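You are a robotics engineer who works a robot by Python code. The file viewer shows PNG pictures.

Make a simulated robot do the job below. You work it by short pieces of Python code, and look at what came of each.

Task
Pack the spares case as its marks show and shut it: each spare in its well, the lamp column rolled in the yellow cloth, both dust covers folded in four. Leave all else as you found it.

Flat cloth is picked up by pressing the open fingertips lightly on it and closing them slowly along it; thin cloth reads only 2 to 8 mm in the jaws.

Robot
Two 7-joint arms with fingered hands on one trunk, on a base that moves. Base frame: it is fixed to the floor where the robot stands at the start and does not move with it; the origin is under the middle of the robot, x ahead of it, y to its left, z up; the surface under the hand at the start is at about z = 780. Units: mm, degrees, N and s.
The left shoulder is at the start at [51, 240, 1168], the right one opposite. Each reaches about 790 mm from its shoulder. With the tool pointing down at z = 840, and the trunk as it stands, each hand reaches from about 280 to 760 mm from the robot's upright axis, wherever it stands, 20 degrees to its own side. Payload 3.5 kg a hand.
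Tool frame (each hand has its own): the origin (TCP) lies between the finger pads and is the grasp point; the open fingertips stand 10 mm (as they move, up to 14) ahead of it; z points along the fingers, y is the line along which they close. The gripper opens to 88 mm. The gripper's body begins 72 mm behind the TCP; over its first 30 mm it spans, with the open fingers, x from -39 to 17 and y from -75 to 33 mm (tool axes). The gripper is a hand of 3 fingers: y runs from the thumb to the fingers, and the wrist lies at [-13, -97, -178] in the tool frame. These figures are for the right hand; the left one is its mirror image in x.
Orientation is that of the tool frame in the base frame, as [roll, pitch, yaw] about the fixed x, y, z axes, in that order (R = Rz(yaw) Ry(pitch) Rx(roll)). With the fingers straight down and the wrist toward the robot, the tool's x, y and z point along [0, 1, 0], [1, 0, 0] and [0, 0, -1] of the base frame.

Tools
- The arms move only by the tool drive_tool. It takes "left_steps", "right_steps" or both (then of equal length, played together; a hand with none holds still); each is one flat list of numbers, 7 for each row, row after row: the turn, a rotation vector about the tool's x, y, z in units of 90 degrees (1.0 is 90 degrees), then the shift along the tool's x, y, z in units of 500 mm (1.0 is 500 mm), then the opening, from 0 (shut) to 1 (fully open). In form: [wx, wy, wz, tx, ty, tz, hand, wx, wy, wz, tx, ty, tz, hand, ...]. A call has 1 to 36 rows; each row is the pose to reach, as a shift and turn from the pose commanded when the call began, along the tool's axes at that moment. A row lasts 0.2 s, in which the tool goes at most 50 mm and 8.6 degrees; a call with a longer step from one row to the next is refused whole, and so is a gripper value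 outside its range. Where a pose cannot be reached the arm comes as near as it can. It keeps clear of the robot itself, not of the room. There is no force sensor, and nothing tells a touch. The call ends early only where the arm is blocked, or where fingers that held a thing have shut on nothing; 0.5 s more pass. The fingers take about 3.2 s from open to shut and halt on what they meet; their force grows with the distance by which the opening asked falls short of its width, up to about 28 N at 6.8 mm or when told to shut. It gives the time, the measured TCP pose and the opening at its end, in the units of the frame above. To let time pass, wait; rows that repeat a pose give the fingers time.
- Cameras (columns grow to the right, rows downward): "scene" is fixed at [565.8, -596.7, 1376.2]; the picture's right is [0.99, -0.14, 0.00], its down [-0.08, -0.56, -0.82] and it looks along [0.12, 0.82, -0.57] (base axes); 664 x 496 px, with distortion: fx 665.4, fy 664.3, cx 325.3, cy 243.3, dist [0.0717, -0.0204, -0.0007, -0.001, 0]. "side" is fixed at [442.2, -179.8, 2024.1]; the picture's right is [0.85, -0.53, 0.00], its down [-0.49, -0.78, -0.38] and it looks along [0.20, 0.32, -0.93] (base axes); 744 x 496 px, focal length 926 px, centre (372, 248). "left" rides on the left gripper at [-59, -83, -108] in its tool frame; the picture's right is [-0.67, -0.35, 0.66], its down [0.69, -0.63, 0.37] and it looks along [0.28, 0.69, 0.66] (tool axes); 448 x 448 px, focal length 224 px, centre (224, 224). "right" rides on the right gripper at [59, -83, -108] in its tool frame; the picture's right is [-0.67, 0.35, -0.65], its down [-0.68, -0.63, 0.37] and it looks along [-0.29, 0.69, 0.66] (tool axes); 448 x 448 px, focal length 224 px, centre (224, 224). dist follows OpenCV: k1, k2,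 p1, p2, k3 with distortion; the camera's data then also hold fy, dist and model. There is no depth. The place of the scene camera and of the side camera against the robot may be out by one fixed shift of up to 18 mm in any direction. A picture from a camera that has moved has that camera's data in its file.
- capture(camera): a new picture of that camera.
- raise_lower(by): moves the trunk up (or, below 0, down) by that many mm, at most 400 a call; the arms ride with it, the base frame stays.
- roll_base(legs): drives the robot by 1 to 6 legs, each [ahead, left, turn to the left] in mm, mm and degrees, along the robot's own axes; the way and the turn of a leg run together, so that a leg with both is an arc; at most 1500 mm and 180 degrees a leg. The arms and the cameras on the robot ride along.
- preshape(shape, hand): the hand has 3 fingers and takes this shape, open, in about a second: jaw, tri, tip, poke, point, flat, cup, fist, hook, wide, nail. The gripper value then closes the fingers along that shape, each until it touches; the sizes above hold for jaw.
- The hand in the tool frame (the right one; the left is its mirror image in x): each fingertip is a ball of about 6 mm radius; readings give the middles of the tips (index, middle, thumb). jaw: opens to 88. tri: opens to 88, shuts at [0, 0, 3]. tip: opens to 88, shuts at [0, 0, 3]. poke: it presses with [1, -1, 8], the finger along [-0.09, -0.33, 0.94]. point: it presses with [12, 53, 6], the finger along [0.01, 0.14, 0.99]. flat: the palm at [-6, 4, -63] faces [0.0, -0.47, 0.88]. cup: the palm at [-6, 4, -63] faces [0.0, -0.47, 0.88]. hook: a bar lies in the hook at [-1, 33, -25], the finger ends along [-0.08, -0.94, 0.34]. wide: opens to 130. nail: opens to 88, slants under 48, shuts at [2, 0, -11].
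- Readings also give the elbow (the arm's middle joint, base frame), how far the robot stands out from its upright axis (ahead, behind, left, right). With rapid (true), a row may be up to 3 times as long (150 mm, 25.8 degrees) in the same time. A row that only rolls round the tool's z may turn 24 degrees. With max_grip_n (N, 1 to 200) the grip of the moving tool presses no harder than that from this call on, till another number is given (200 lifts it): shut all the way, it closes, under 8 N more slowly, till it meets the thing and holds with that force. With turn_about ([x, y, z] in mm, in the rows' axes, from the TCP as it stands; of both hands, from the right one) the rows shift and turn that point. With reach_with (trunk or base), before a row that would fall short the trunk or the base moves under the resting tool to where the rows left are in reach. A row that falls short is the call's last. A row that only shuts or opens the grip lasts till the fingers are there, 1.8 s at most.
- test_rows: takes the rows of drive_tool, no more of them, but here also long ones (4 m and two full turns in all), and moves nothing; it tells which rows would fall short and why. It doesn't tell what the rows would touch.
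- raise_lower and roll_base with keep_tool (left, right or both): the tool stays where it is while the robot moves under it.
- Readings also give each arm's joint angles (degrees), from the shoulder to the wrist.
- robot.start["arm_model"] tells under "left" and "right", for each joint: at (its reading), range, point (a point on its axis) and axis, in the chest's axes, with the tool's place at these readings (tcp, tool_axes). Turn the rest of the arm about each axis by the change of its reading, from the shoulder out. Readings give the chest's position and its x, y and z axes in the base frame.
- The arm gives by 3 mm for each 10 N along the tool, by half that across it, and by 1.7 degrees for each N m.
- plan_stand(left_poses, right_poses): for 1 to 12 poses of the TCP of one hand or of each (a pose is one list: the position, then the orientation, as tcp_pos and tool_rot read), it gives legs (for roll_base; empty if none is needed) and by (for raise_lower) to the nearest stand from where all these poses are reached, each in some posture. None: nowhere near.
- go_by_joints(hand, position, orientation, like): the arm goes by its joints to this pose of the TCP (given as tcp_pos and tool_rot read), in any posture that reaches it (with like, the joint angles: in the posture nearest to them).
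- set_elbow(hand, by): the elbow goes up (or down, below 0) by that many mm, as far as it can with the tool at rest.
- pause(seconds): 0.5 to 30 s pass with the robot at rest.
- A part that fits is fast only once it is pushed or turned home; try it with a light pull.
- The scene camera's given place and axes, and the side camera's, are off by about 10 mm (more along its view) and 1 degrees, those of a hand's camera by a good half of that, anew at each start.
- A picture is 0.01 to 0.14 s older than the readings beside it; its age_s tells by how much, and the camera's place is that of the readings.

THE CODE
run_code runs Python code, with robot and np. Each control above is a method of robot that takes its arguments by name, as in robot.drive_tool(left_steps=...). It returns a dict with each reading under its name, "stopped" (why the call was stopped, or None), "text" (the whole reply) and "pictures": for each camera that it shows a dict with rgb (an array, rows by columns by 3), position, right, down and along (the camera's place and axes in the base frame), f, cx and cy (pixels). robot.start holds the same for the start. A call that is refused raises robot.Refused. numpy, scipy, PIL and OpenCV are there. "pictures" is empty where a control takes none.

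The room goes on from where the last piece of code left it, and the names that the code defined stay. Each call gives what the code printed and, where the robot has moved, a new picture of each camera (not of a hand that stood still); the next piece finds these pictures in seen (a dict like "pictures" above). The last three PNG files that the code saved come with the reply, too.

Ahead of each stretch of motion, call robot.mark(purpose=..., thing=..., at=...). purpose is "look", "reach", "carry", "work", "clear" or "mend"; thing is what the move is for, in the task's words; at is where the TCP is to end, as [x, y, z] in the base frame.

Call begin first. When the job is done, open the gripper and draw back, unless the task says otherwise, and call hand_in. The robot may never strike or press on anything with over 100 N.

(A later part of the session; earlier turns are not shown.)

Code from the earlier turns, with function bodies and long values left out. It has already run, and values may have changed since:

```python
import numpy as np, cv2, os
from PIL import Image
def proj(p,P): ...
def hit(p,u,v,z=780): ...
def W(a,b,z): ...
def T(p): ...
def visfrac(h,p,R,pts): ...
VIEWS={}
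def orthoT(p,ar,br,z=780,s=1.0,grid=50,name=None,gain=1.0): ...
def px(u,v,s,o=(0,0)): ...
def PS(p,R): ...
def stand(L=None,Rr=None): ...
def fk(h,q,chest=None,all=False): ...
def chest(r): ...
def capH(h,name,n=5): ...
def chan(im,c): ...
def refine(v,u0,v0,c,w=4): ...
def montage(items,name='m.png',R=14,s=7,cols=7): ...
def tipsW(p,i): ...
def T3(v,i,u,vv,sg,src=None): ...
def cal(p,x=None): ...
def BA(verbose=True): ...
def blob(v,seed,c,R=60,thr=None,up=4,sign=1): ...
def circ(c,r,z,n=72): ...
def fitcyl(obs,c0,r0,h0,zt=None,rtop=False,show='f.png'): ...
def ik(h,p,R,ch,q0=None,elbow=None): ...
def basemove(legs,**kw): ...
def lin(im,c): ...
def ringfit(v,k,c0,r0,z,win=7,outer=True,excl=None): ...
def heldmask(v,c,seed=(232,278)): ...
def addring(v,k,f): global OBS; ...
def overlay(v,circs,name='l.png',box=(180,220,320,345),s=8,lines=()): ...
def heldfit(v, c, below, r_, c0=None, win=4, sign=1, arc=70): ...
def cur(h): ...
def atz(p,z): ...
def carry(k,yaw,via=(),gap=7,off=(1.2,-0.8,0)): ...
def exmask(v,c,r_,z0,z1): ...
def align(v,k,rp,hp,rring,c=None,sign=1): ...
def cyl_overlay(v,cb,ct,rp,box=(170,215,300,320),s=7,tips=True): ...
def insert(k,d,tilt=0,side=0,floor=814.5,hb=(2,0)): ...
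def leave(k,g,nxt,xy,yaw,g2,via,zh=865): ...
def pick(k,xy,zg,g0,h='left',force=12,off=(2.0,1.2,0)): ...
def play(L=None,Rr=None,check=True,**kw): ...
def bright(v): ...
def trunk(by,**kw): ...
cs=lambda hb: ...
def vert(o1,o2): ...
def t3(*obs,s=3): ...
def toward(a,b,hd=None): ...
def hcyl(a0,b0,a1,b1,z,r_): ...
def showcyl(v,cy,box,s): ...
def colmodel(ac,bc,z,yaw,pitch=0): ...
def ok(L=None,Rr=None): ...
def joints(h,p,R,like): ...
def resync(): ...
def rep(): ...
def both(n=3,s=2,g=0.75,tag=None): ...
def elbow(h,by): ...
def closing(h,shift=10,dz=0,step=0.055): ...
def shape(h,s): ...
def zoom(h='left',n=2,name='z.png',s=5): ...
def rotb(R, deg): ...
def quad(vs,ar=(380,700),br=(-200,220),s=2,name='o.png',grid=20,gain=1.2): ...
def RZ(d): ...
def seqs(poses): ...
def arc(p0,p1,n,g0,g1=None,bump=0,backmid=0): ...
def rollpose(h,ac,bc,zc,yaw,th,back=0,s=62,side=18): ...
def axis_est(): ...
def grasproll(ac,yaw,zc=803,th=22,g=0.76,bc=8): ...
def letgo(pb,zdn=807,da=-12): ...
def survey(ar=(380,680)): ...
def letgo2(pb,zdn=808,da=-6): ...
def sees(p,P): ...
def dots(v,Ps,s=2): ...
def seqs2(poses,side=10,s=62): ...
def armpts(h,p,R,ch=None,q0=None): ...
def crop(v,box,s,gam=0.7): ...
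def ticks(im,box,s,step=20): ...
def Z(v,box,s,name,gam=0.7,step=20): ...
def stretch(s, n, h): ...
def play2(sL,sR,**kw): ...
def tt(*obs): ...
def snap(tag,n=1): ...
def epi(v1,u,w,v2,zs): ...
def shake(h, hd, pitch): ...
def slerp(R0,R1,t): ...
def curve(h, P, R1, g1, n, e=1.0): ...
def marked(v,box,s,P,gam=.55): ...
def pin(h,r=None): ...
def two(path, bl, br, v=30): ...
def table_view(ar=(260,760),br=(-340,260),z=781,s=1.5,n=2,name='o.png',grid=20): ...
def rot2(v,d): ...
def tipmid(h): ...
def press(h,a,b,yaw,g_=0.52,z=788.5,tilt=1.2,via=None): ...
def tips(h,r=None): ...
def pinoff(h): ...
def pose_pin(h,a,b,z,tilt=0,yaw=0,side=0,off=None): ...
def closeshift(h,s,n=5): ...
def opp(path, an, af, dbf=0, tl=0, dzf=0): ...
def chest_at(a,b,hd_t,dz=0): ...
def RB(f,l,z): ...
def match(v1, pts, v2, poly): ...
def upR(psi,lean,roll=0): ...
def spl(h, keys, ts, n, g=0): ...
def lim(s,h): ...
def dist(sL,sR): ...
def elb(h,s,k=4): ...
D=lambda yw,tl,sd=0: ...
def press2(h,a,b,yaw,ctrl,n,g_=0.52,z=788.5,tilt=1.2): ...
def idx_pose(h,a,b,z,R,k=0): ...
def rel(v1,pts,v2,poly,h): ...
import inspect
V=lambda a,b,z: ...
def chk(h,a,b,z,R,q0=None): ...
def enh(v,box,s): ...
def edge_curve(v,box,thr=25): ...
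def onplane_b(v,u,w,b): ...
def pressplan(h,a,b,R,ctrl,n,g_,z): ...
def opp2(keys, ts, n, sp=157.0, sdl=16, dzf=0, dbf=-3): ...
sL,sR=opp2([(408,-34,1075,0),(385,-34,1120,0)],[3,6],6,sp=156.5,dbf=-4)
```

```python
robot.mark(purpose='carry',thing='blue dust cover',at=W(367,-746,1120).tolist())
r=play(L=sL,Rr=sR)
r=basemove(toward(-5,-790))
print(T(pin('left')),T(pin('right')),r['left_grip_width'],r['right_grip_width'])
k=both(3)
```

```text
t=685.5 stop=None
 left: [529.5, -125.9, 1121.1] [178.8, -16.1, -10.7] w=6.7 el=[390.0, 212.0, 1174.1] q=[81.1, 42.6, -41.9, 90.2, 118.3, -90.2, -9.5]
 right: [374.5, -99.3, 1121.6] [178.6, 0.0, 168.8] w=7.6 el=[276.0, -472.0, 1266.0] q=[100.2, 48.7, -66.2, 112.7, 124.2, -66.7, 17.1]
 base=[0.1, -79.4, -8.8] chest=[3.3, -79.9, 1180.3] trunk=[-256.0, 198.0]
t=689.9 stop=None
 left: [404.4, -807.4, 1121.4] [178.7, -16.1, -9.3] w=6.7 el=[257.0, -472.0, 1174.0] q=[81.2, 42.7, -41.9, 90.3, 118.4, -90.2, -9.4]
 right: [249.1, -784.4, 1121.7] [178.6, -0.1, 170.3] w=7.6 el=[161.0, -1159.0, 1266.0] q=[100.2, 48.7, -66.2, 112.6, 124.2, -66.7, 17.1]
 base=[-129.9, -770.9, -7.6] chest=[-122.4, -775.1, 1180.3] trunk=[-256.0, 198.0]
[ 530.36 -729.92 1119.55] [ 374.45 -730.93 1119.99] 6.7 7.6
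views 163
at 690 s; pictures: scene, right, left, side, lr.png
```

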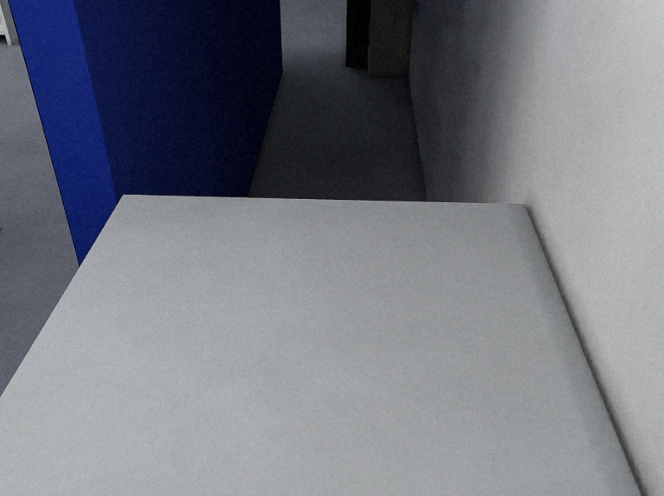

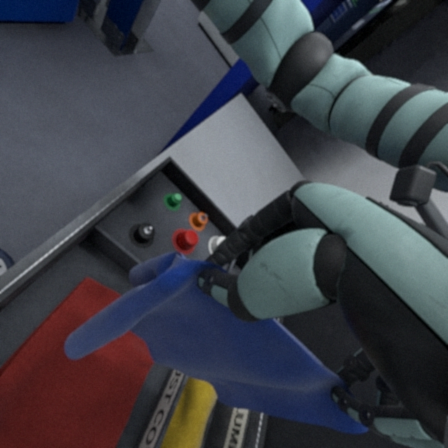

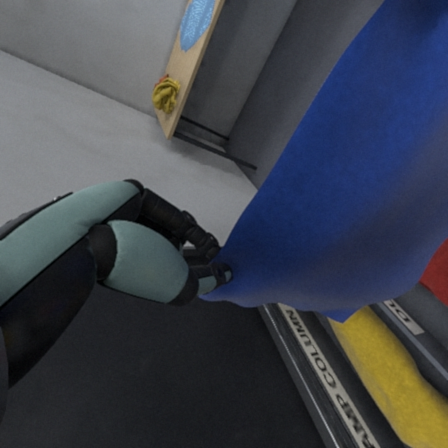

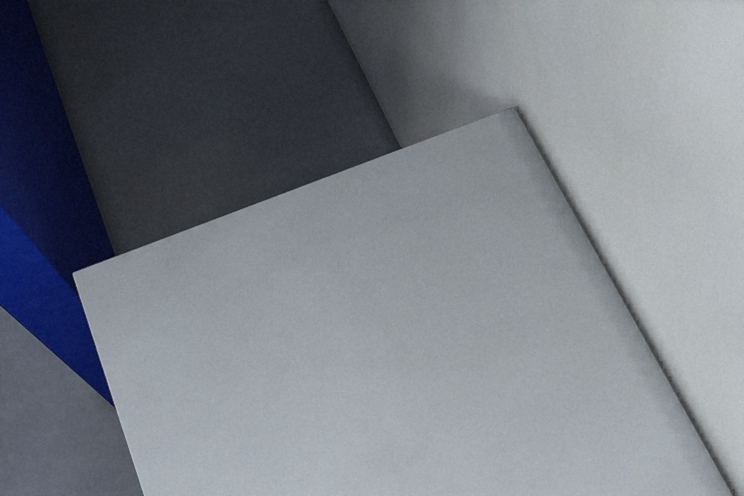

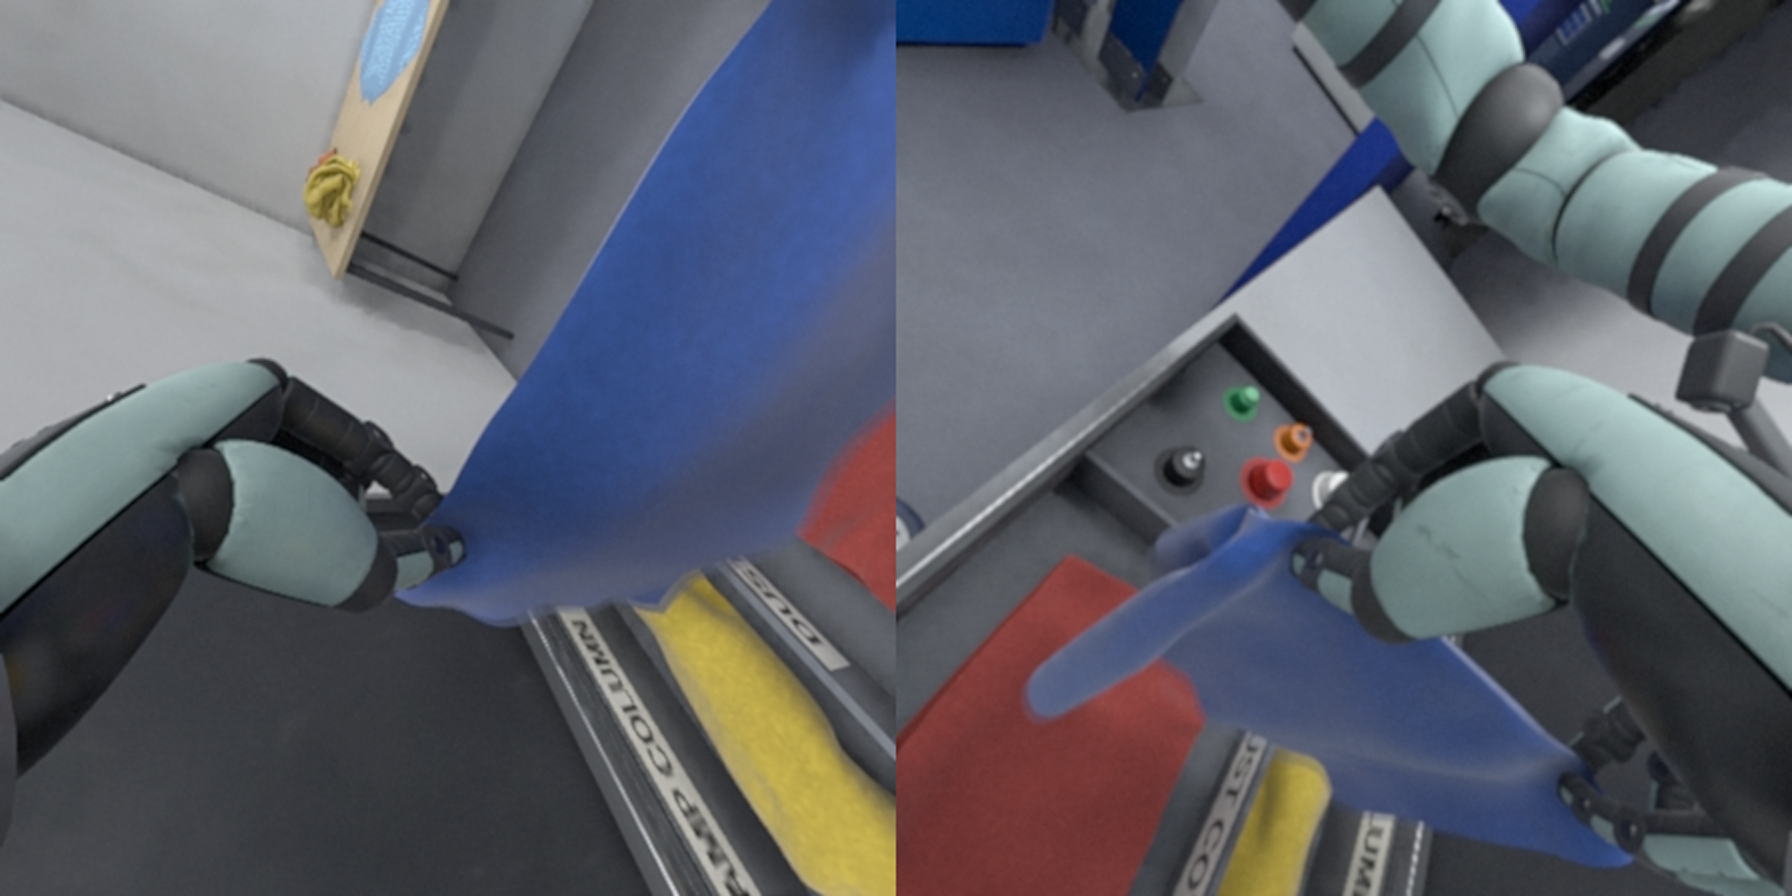

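```python
def overlay(v,lines,s=3,gam=0.6):
    im=(255*(VIEWS[v]['rgb']/255.)**gam).astype(np.uint8);im=cv2.resize(im,None,fx=s,fy=s,interpolation=cv2.INTER_CUBIC)
    c=cal(v)
    for pts,col in lines:
        P=np.vstack([np.linspace(a,b,30) for a,b in zip(pts,pts[1:])]);uv=[]
        for q in P:
            X=W(*q)
            if (X-np.array(c['position']))@np.array(c['along'])>20: uv.append((np.array(proj(c,X))+0.5)*s)
        if uv: cv2.polylines(im,[np.array(uv).astype(np.int32)],False,col,1)
    return im
rect=lambda a0,a1,b0,b1,z:np.array([(a0,b0,z),(a1,b0,z),(a1,b1,z),(a0,b1,z),(a0,b0,z)],float)
LN=[(rect(287,557,-632,-957,788),(0,255,0)),(rect(287,557,-632,-957,850),(255,255,0)),(rect(285,697,-415,-957,886),(0,255,255)),(rect(337,532,-668,-905,795),(255,0,255))]
Image.fromarray(overlay('r163',LN)).save('a.png');Image.fromarray(overlay('l163',LN)[500:,600:]).save('b.png')
```

```text
at 690 s; pictures: a.png, b.png
```

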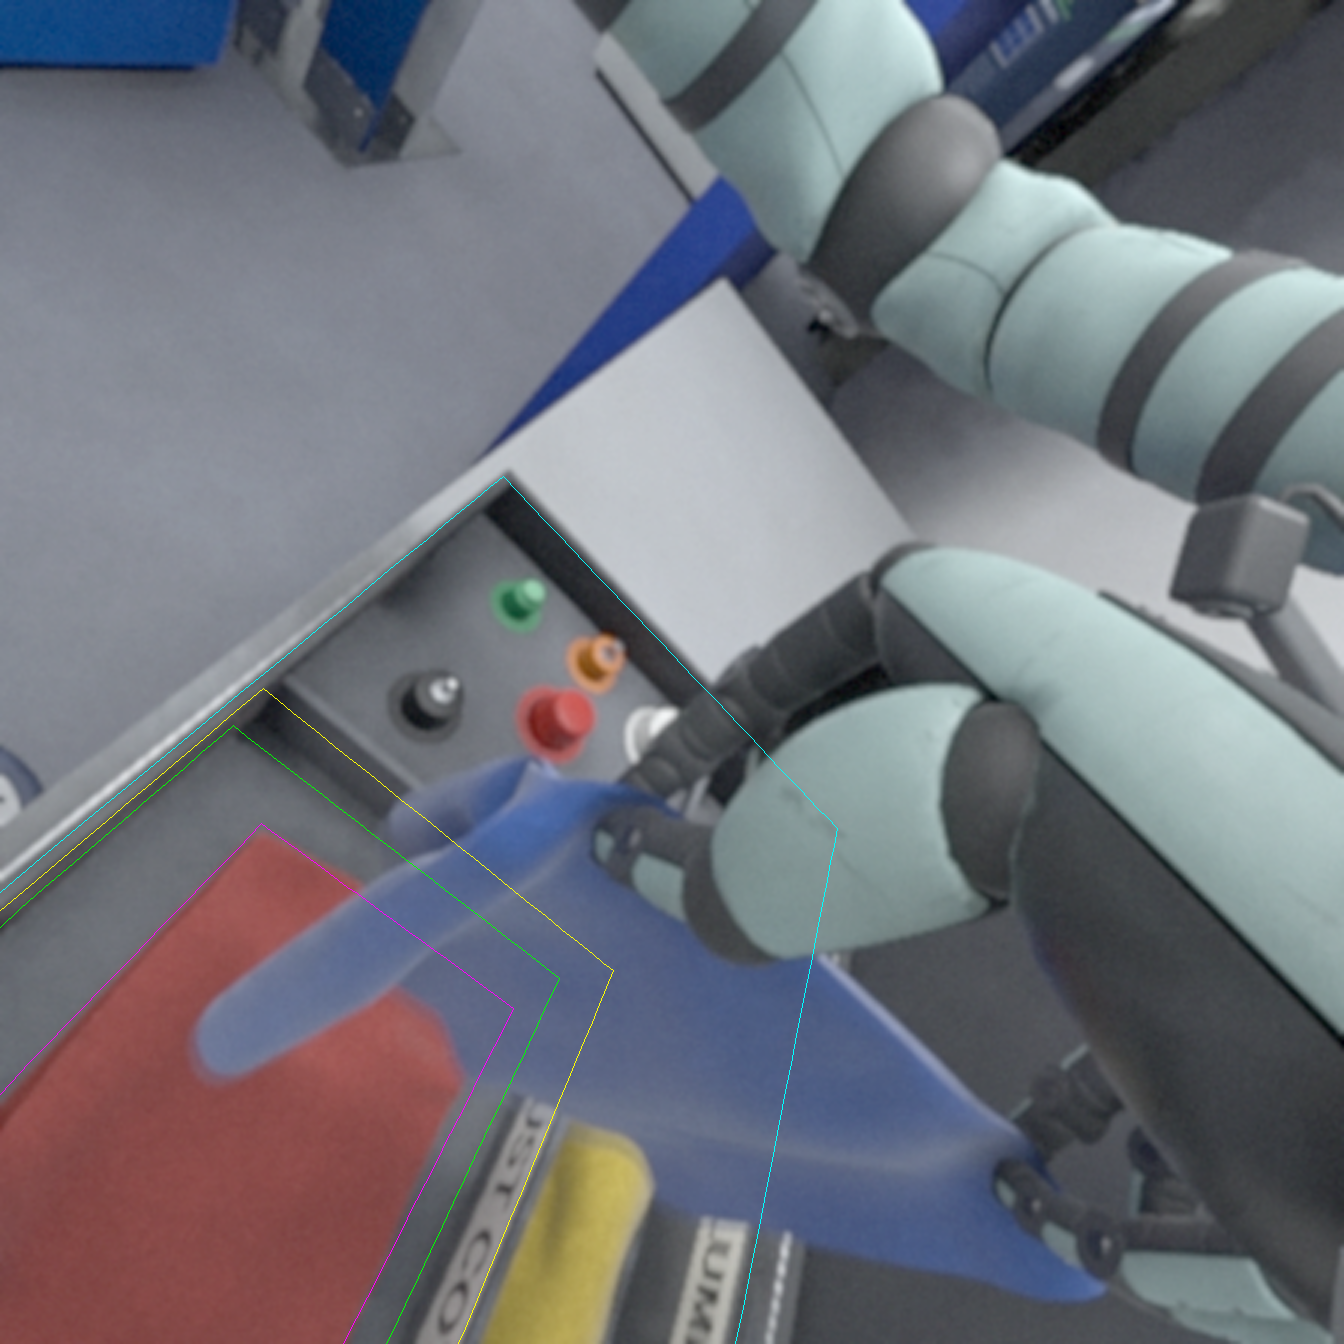

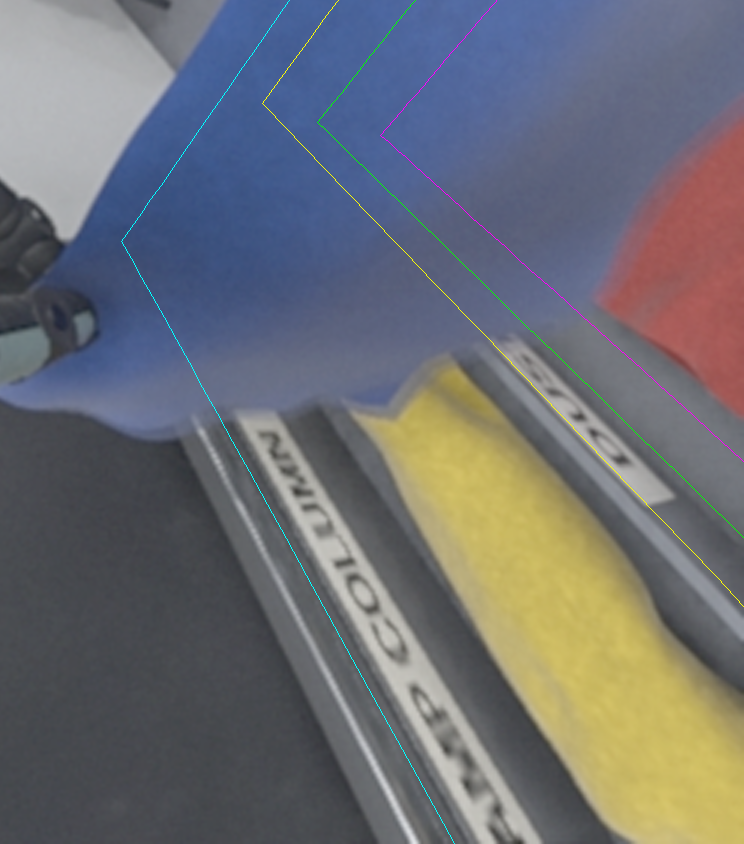

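```python
def opp3(keys,ts,n,sp=156.0):
    # keys: (a_near,b,z,lean,side_left,side_right)
    sL=spl('left',[(a+sp,b,z,D(-90.3,1.2-ln,sl)) for a,b,z,ln,sl,sr in keys],ts,n)
    sR=spl('right',[(a,b,z,D(89.8,1.2+ln,sr)) for a,b,z,ln,sl,sr in keys],ts,n)
    return sL,sR
sL,sR=opp3([(342,-795,1110,0,16,0),(327,-855,1075,0,15,1),(326,-878,1035,0,15,1),(327,-880,1010,0,15,1)],[3,7,10,13],13)
print(lim(sL,'left'),lim(sR,'right'),ok(L=sL,Rr=sR));elb('left',sL,13);elb('right',sR,13)
robot.mark(purpose='carry',thing='blue dust cover',at=W(331,-682,815).tolist())
r=play(L=sL,Rr=sR)
k=both(1)
```

```text
(np.float64(25.8), np.float64(0.3)) (np.float64(25.5), np.float64(0.2)) True
left 12 [ 78.  22. -54.  90.  93. -77.   1.] 0.0 [ 349. -520. 1114.] [ 452. -779. 1185.]
right 12 [ 74.  76. -65. 136. 116. -57.   0.] 0.0 [  260. -1256.  1207.] [ 343. -982. 1187.]
t=697.4 stop=None
 left: [333.3, -946.9, 1011.1] [178.6, -14.9, -9.6] w=6.7 el=[258.0, -567.0, 1118.0] q=[78.2, 22.9, -54.4, 90.1, 93.7, -76.3, 0.7]
 right: [177.9, -923.0, 1011.2] [178.9, -0.9, 170.1] w=7.6 el=[48.0, -1281.0, 1206.0] q=[73.6, 75.8, -63.5, 136.9, 115.6, -57.7, 2.0]
 base=[-129.9, -770.8, -7.6] chest=[-122.9, -775.7, 1180.3] trunk=[-256.0, 198.0]
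views 164
at 698 s; pictures: scene, right, left, side, lr.png
```

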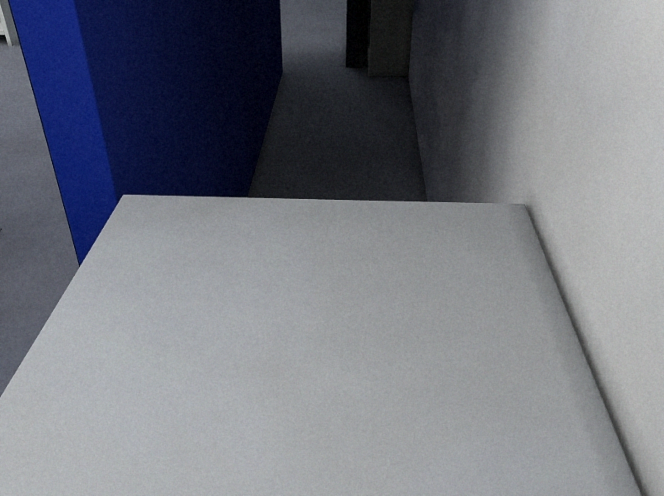

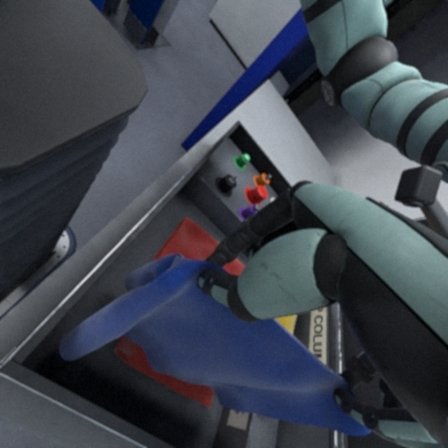

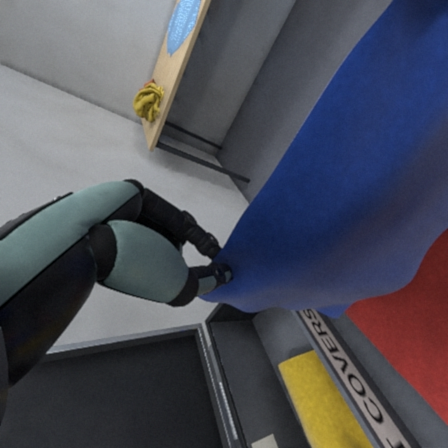

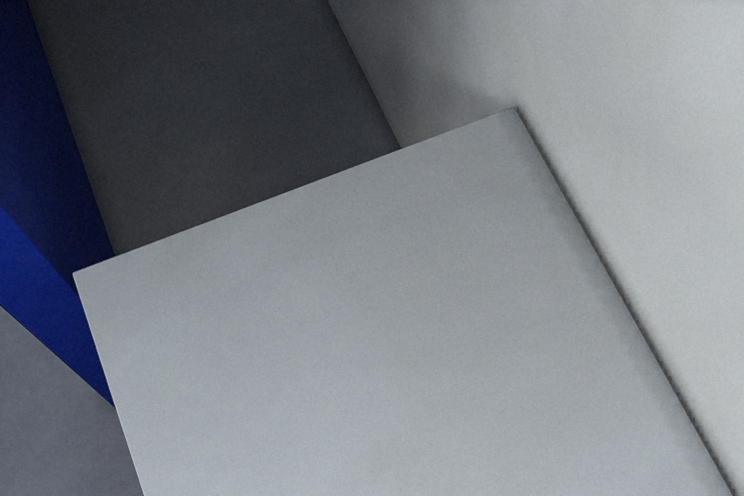

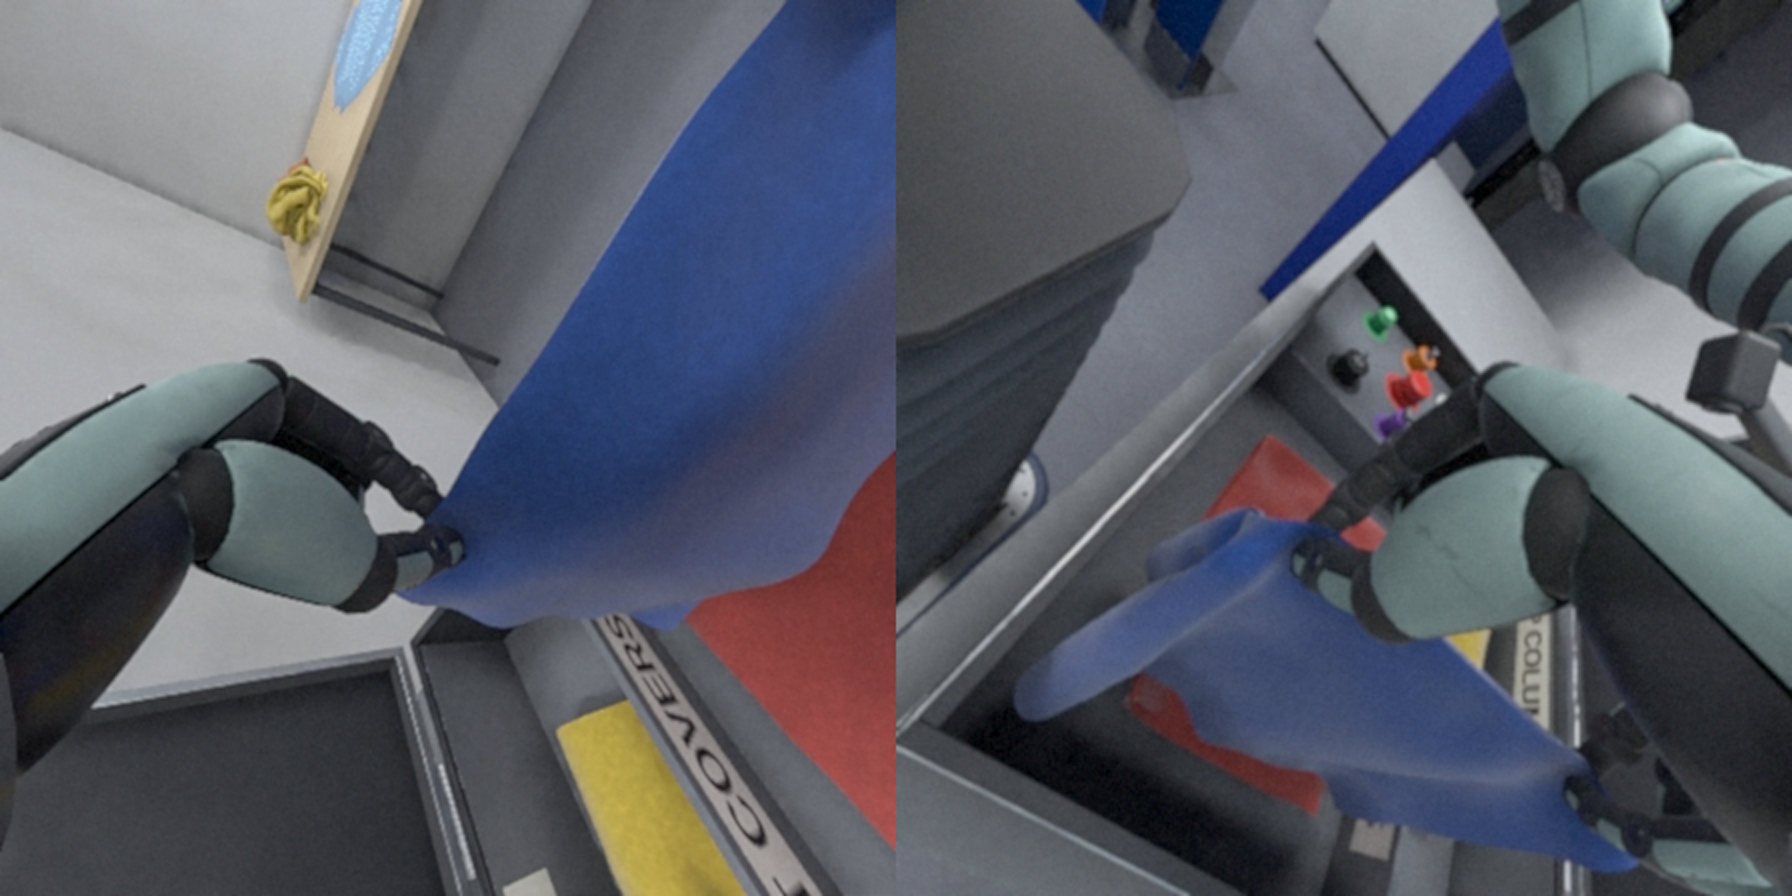

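```python
capH('left','l165',4);capH('right','r165',4)
Z('l165',(280,260,400,360),9,'a.png',0.5,10)
Z('r165',(40,290,280,448),5,'b.png',0.5,10)
```

```text
at 702 s; pictures: a.png, b.png
```

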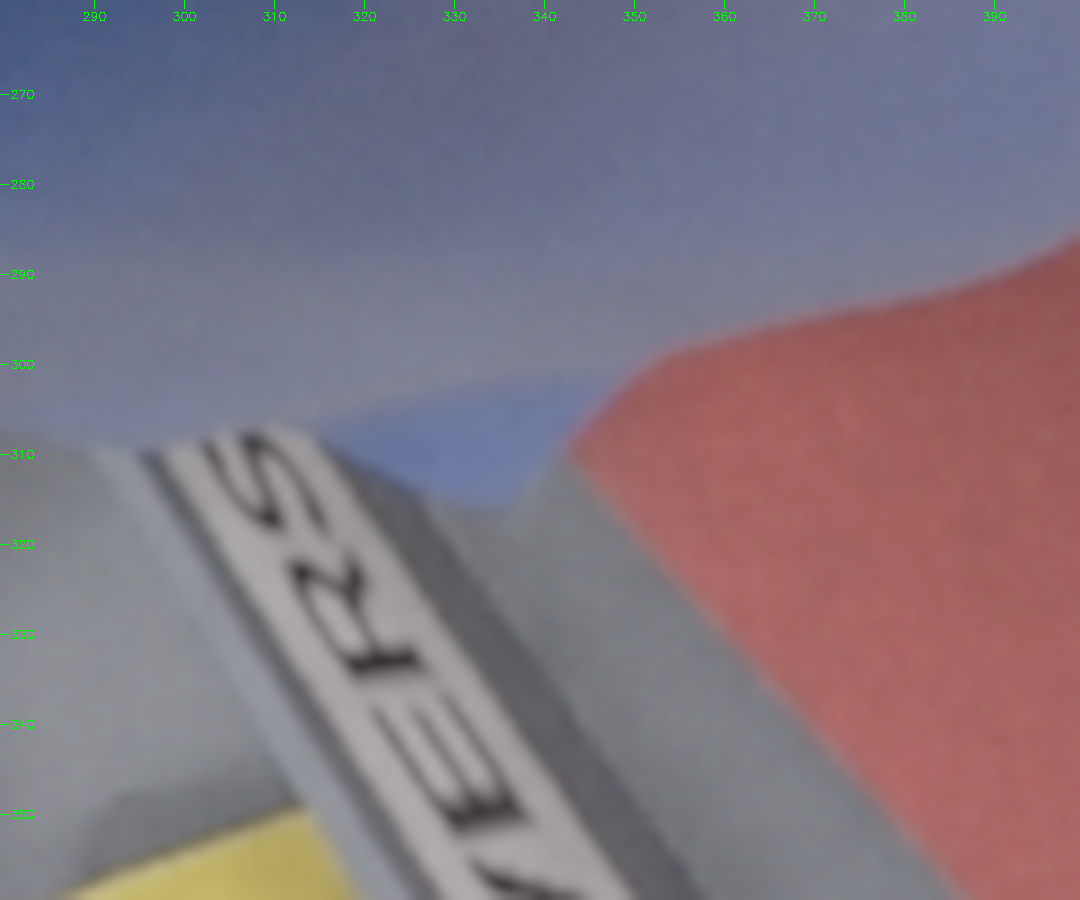

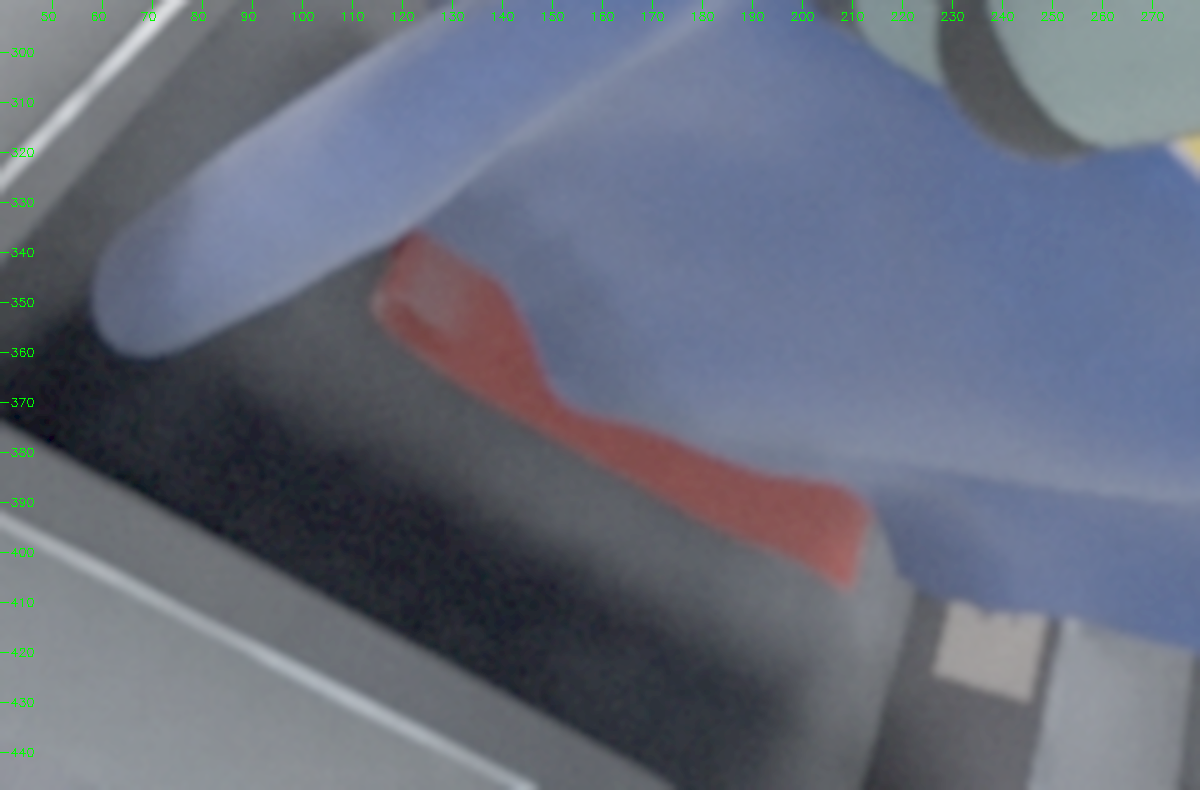

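```python
K=[(329,-868,996,0,15,1),(330,-840,980,1,15,2),(331,-800,947,2,14,3),(331,-750,892,4,14,4),(331,-706,840,5,13,5),(331,-685,816,5,13,5)]
sL,sR=opp3(K,[2,5,9,14,19,23],23)
print(lim(sL,'left'),lim(sR,'right'),ok(L=sL,Rr=sR));elb('left',sL,23);elb('right',sR,23)
p,R,_=sR[-1];print('right cam',T(p+R@np.array([59,-83,-108])));p,R,_=sL[-1];print('left cam',T(p+R@np.array([-59,-83,-108])))
if ok(L=sL,Rr=sR) is True:
    robot.mark(purpose='carry',thing='blue dust cover',at=sR[-1][0].tolist())
    r=play(L=sL,Rr=sR);k=both(3)
```

```text
(np.float64(15.2), np.float64(0.4)) (np.float64(15.2), np.float64(0.5)) True
left 22 [ 50.  40. -53.  91.  91. -65. -32.] 0.0 [ 261. -395. 1024.] [ 461. -600. 1000.]
right 22 [ 60.  28. -78. 102.  79. -47.   7.] 0.0 [  323. -1083.  1030.] [ 360. -802.  982.]
right cam [ 282.15 -781.24  920.61]
left cam [ 407.13 -607.87  914.94]
t=710.6 stop=None
 left: [367.9, -755.3, 817.1] [-176.2, -13.0, -10.7] w=6.7 el=[190.0, -431.0, 1024.0] q=[49.6, 40.2, -53.2, 92.0, 90.8, -65.8, -31.0]
 right: [214.1, -731.6, 816.9] [174.0, -4.8, 170.9] w=7.6 el=[140.0, -1121.0, 1033.0] q=[60.8, 28.6, -78.0, 102.5, 78.1, -47.2, 8.1]
 base=[-129.9, -770.8, -7.6] chest=[-123.0, -774.0, 1180.7] trunk=[-256.0, 198.0]
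views 165
at 711 s; pictures: scene, right, left, side, lr.png
```

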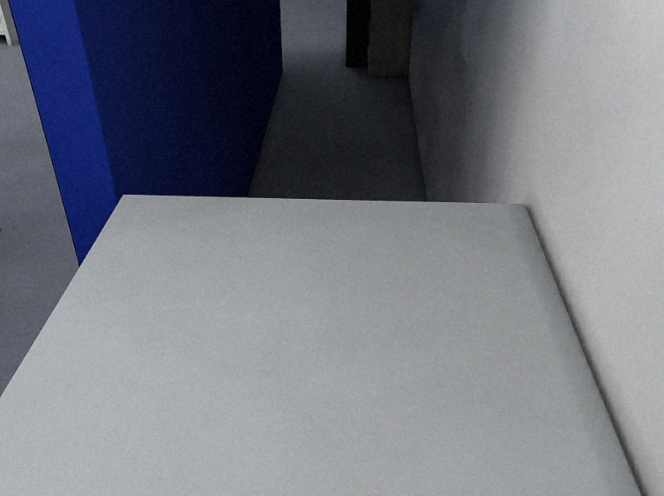

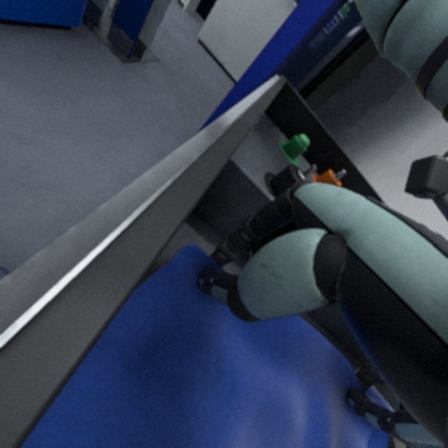

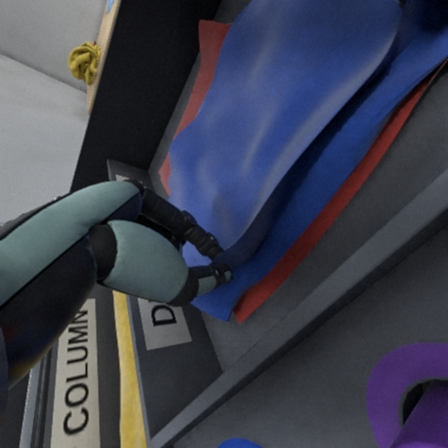

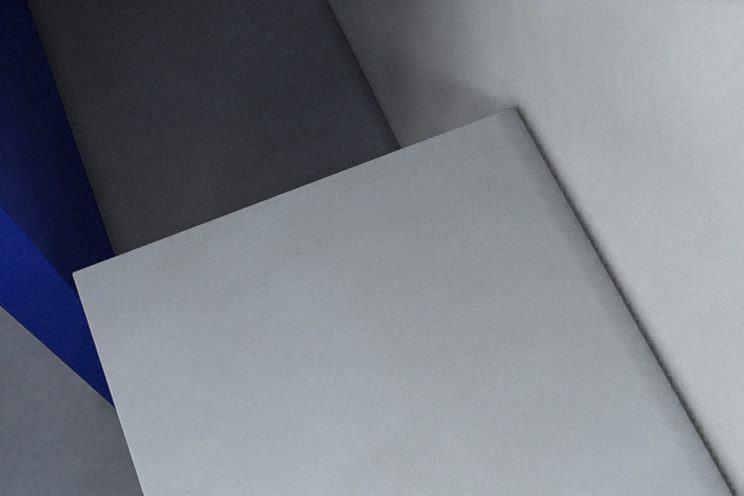

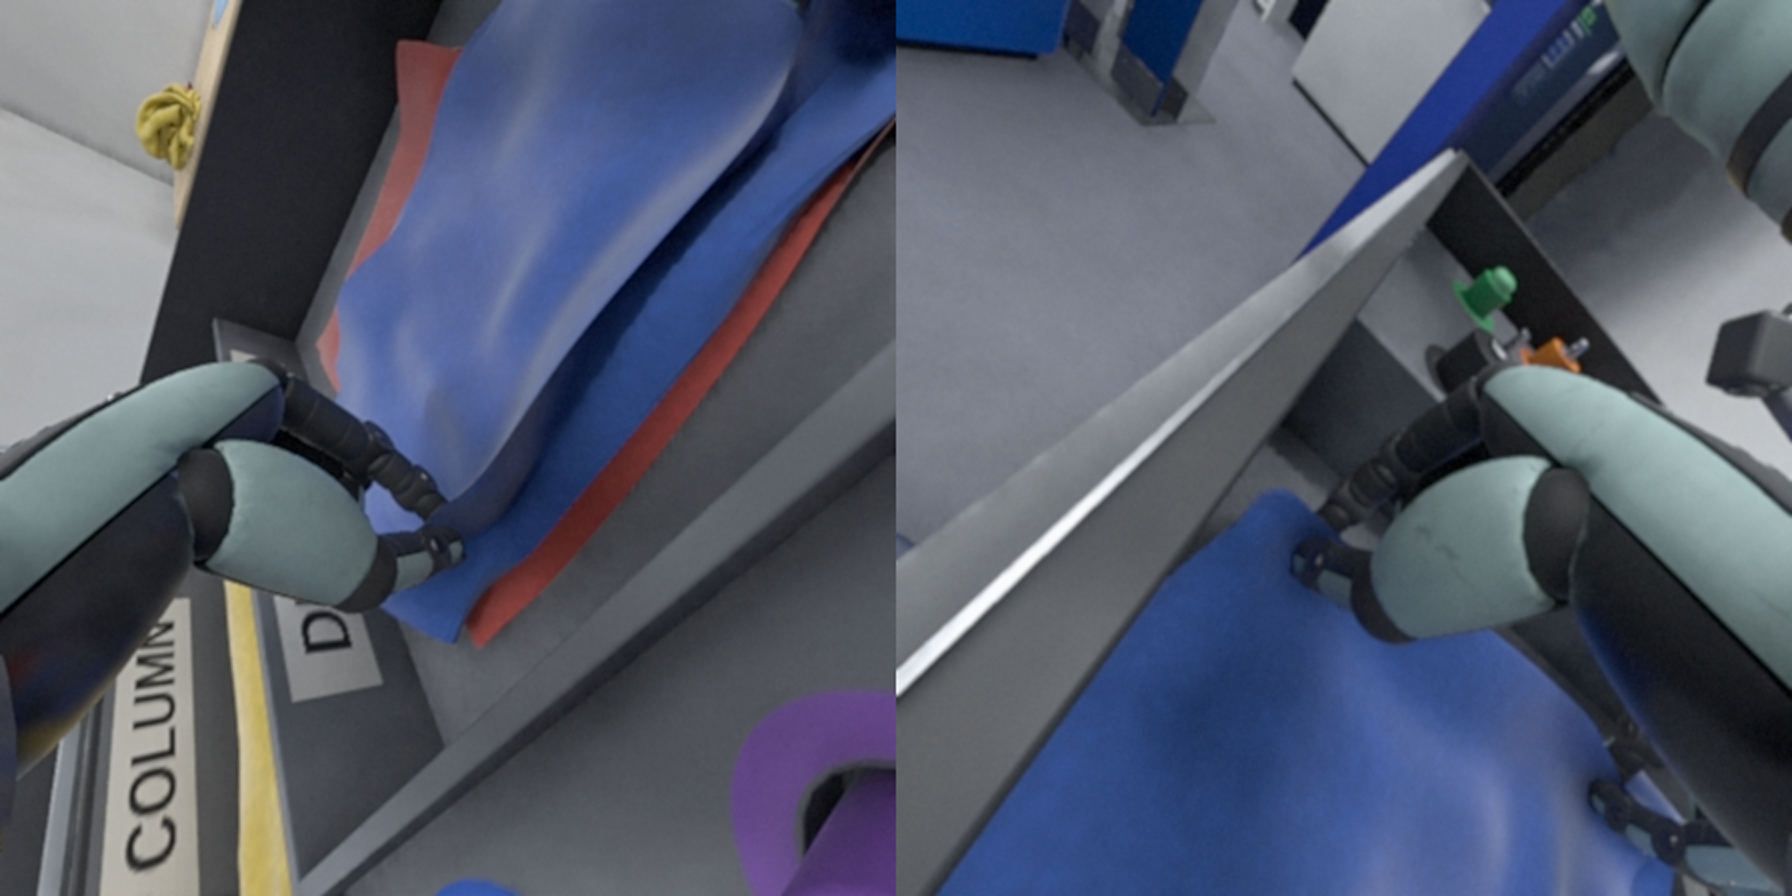

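```python
Z('l165',(140,0,448,340),4,'a.png',0.6,20)
for pts,z in [([(230,26),(215,70),(197,115),(170,147),(168,190)],803),([(227,320),(245,292),(280,250),(330,200),(385,120),(447,52)],798),([(200,20),(160,175),(240,322)],797)]:
    print([T(hit(cal('l165'),u,w,z)).round()[:2].tolist() for u,w in pts])
print([T(hit(cal('r165'),u,w,805)).round()[:2].tolist() for u,w in [(190,245),(135,288),(80,365),(15,447)]])
```

```text
[[347.0, -865.0], [385.0, -854.0], [430.0, -847.0], [482.0, -878.0], [517.0, -831.0]]
[[522.0, -666.0], [495.0, -670.0], [454.0, -671.0], [414.0, -668.0], [372.0, -674.0], [342.0, -672.0]]
[[342.0, -972.0], [526.0, -885.0], [512.0, -658.0]]
[[314.0, -669.0], [301.0, -716.0], [301.0, -753.0], [300.0, -777.0]]
at 711 s; pictures: a.png
```

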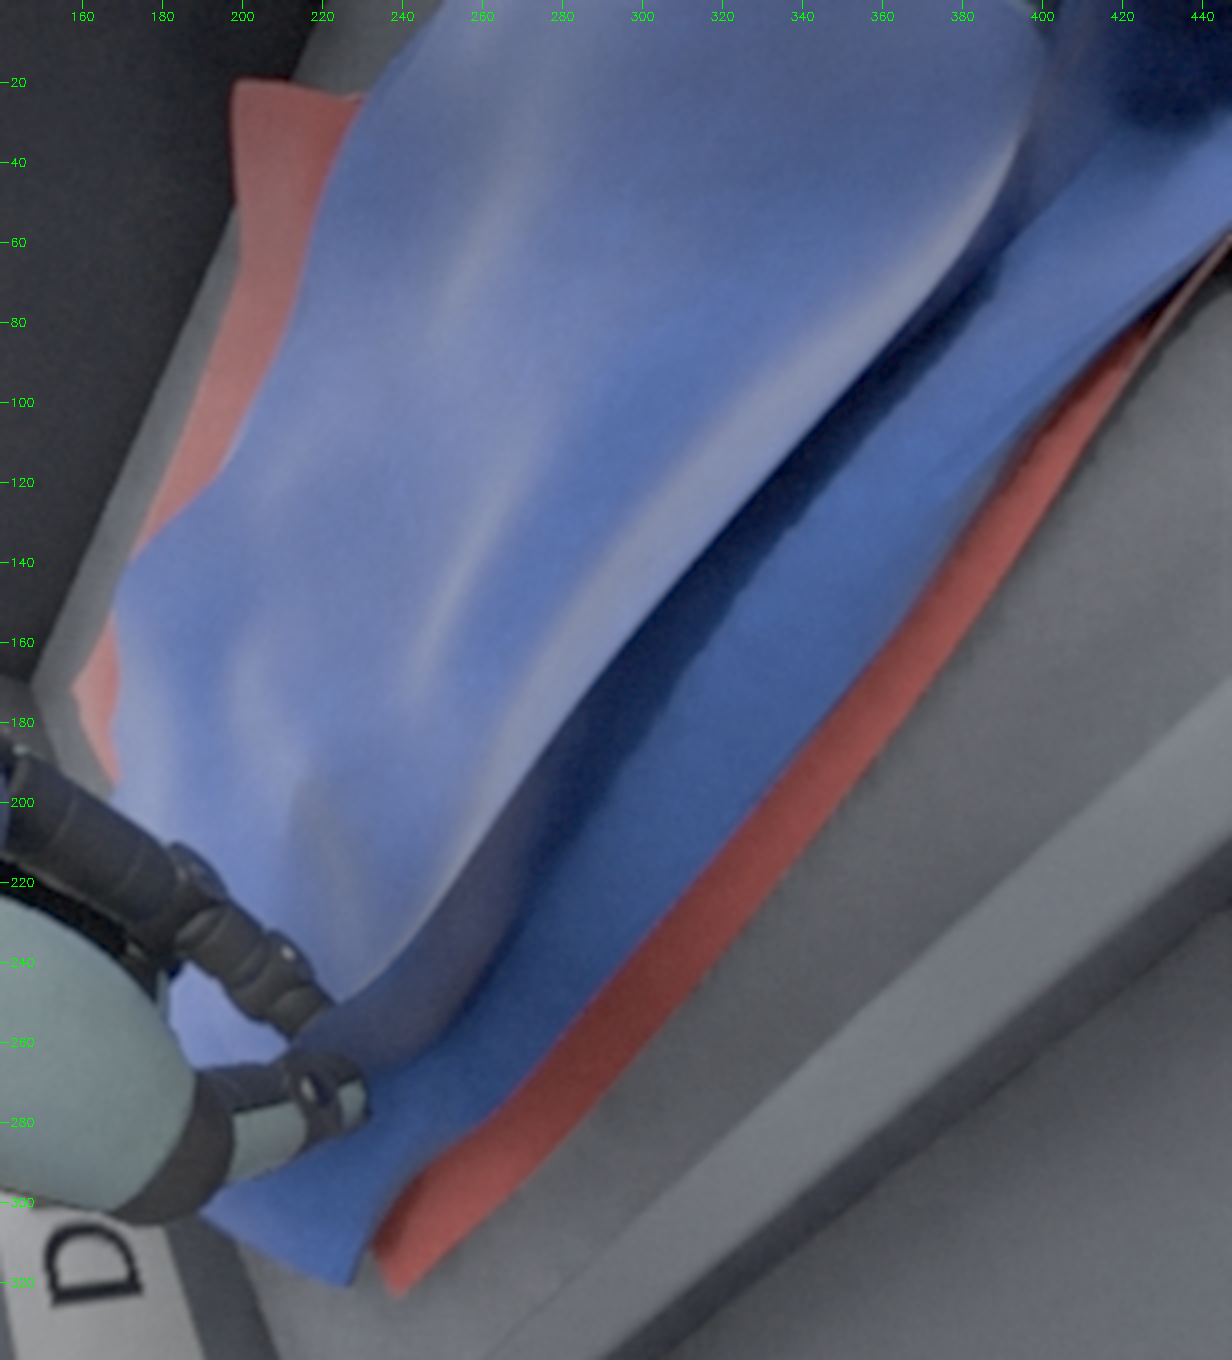

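```python
print('pinch b -34/-38, z 1030')
for z in (852,840):print(z,[T(hit(cal('lc20'),u,w,z)).round()[:2].tolist() for u,w in [(355,303),(380,294),(400,286),(412,273),(430,240),(447,227)]])
match('scc20',[(125,422),(150,419.5),(185,421)],'rc20',[(176,253),(150,262),(128,275),(125,284),(128,293)])
for z in (852,):print([T(hit(cal('scc20'),u,w,z)).round()[:2].tolist() for u,w in [(125,422),(150,419.5),(185,421),(200,424),(250,421),(288,418),(315,410)]])
print([T(hit(cal('rc20'),u,w,855)).round()[:2].tolist() for u,w in [(126,283),(130,272),(128,338),(143,348),(155,367),(190,385),(212,393)]])
```

```text
pinch b -34/-38, z 1030
852 [[607.0, -20.0], [580.0, -11.0], [562.0, -6.0], [546.0, -8.0], [514.0, -19.0], [498.0, -18.0]]
840 [[612.0, -23.0], [584.0, -14.0], [564.0, -9.0], [548.0, -11.0], [515.0, -22.0], [498.0, -21.0]]
(125, 422) [426.   0. 800.] [125. 284.] 44.0
(150, 419.5) [438.  20. 770.] [125. 284.] 19.7
(185, 421) [452.  71. 699.] [128. 275.] 0.0
[[441.0, -63.0], [465.0, -59.0], [499.0, -60.0], [515.0, -63.0], [564.0, -58.0], [601.0, -52.0], [627.0, -41.0]]
[[427.0, -3.0], [423.0, 11.0], [466.0, -50.0], [488.0, -51.0], [512.0, -60.0], [567.0, -57.0], [605.0, -52.0]]
at 711 s; pictures: none, as the robot has not moved
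```

```python
K=[(331,-705,850,4,13,4),(330,-750,910,2,14,3),(328,-800,975,1,15,2),(327,-850,1022,0,15,1),(327,-885,1025,0,15,1),(327,-900,1012,0,15,1)]
sL,sR=opp3(K,[3,7,11,15,18,21],21)
print(lim(sL,'left'),lim(sR,'right'),ok(L=sL,Rr=sR))
if ok(L=sL,Rr=sR) is True:
    robot.mark(purpose='mend',thing='blue dust cover',at=sR[-1][0].tolist())
    r=play(L=sL,Rr=sR);k=both(3)
```

```text
(np.float64(20.7), np.float64(0.6)) (np.float64(20.7), np.float64(0.6)) True
t=716.0 stop=None
 left: [329.0, -966.9, 1013.5] [178.8, -14.9, -9.3] w=6.7 el=[257.0, -586.0, 1123.0] q=[80.4, 19.9, -55.5, 87.2, 92.8, -75.7, 1.9]
 right: [174.1, -942.5, 1013.0] [178.7, -0.9, 170.4] w=7.6 el=[26.0, -1291.0, 1210.0] q=[71.0, 80.2, -61.3, 137.3, 120.0, -57.7, -3.8]
 base=[-129.9, -770.8, -7.6] chest=[-122.9, -775.8, 1179.8] trunk=[-256.0, 198.0]
views 166
at 717 s; pictures: scene, right, left, side, lr.png
```

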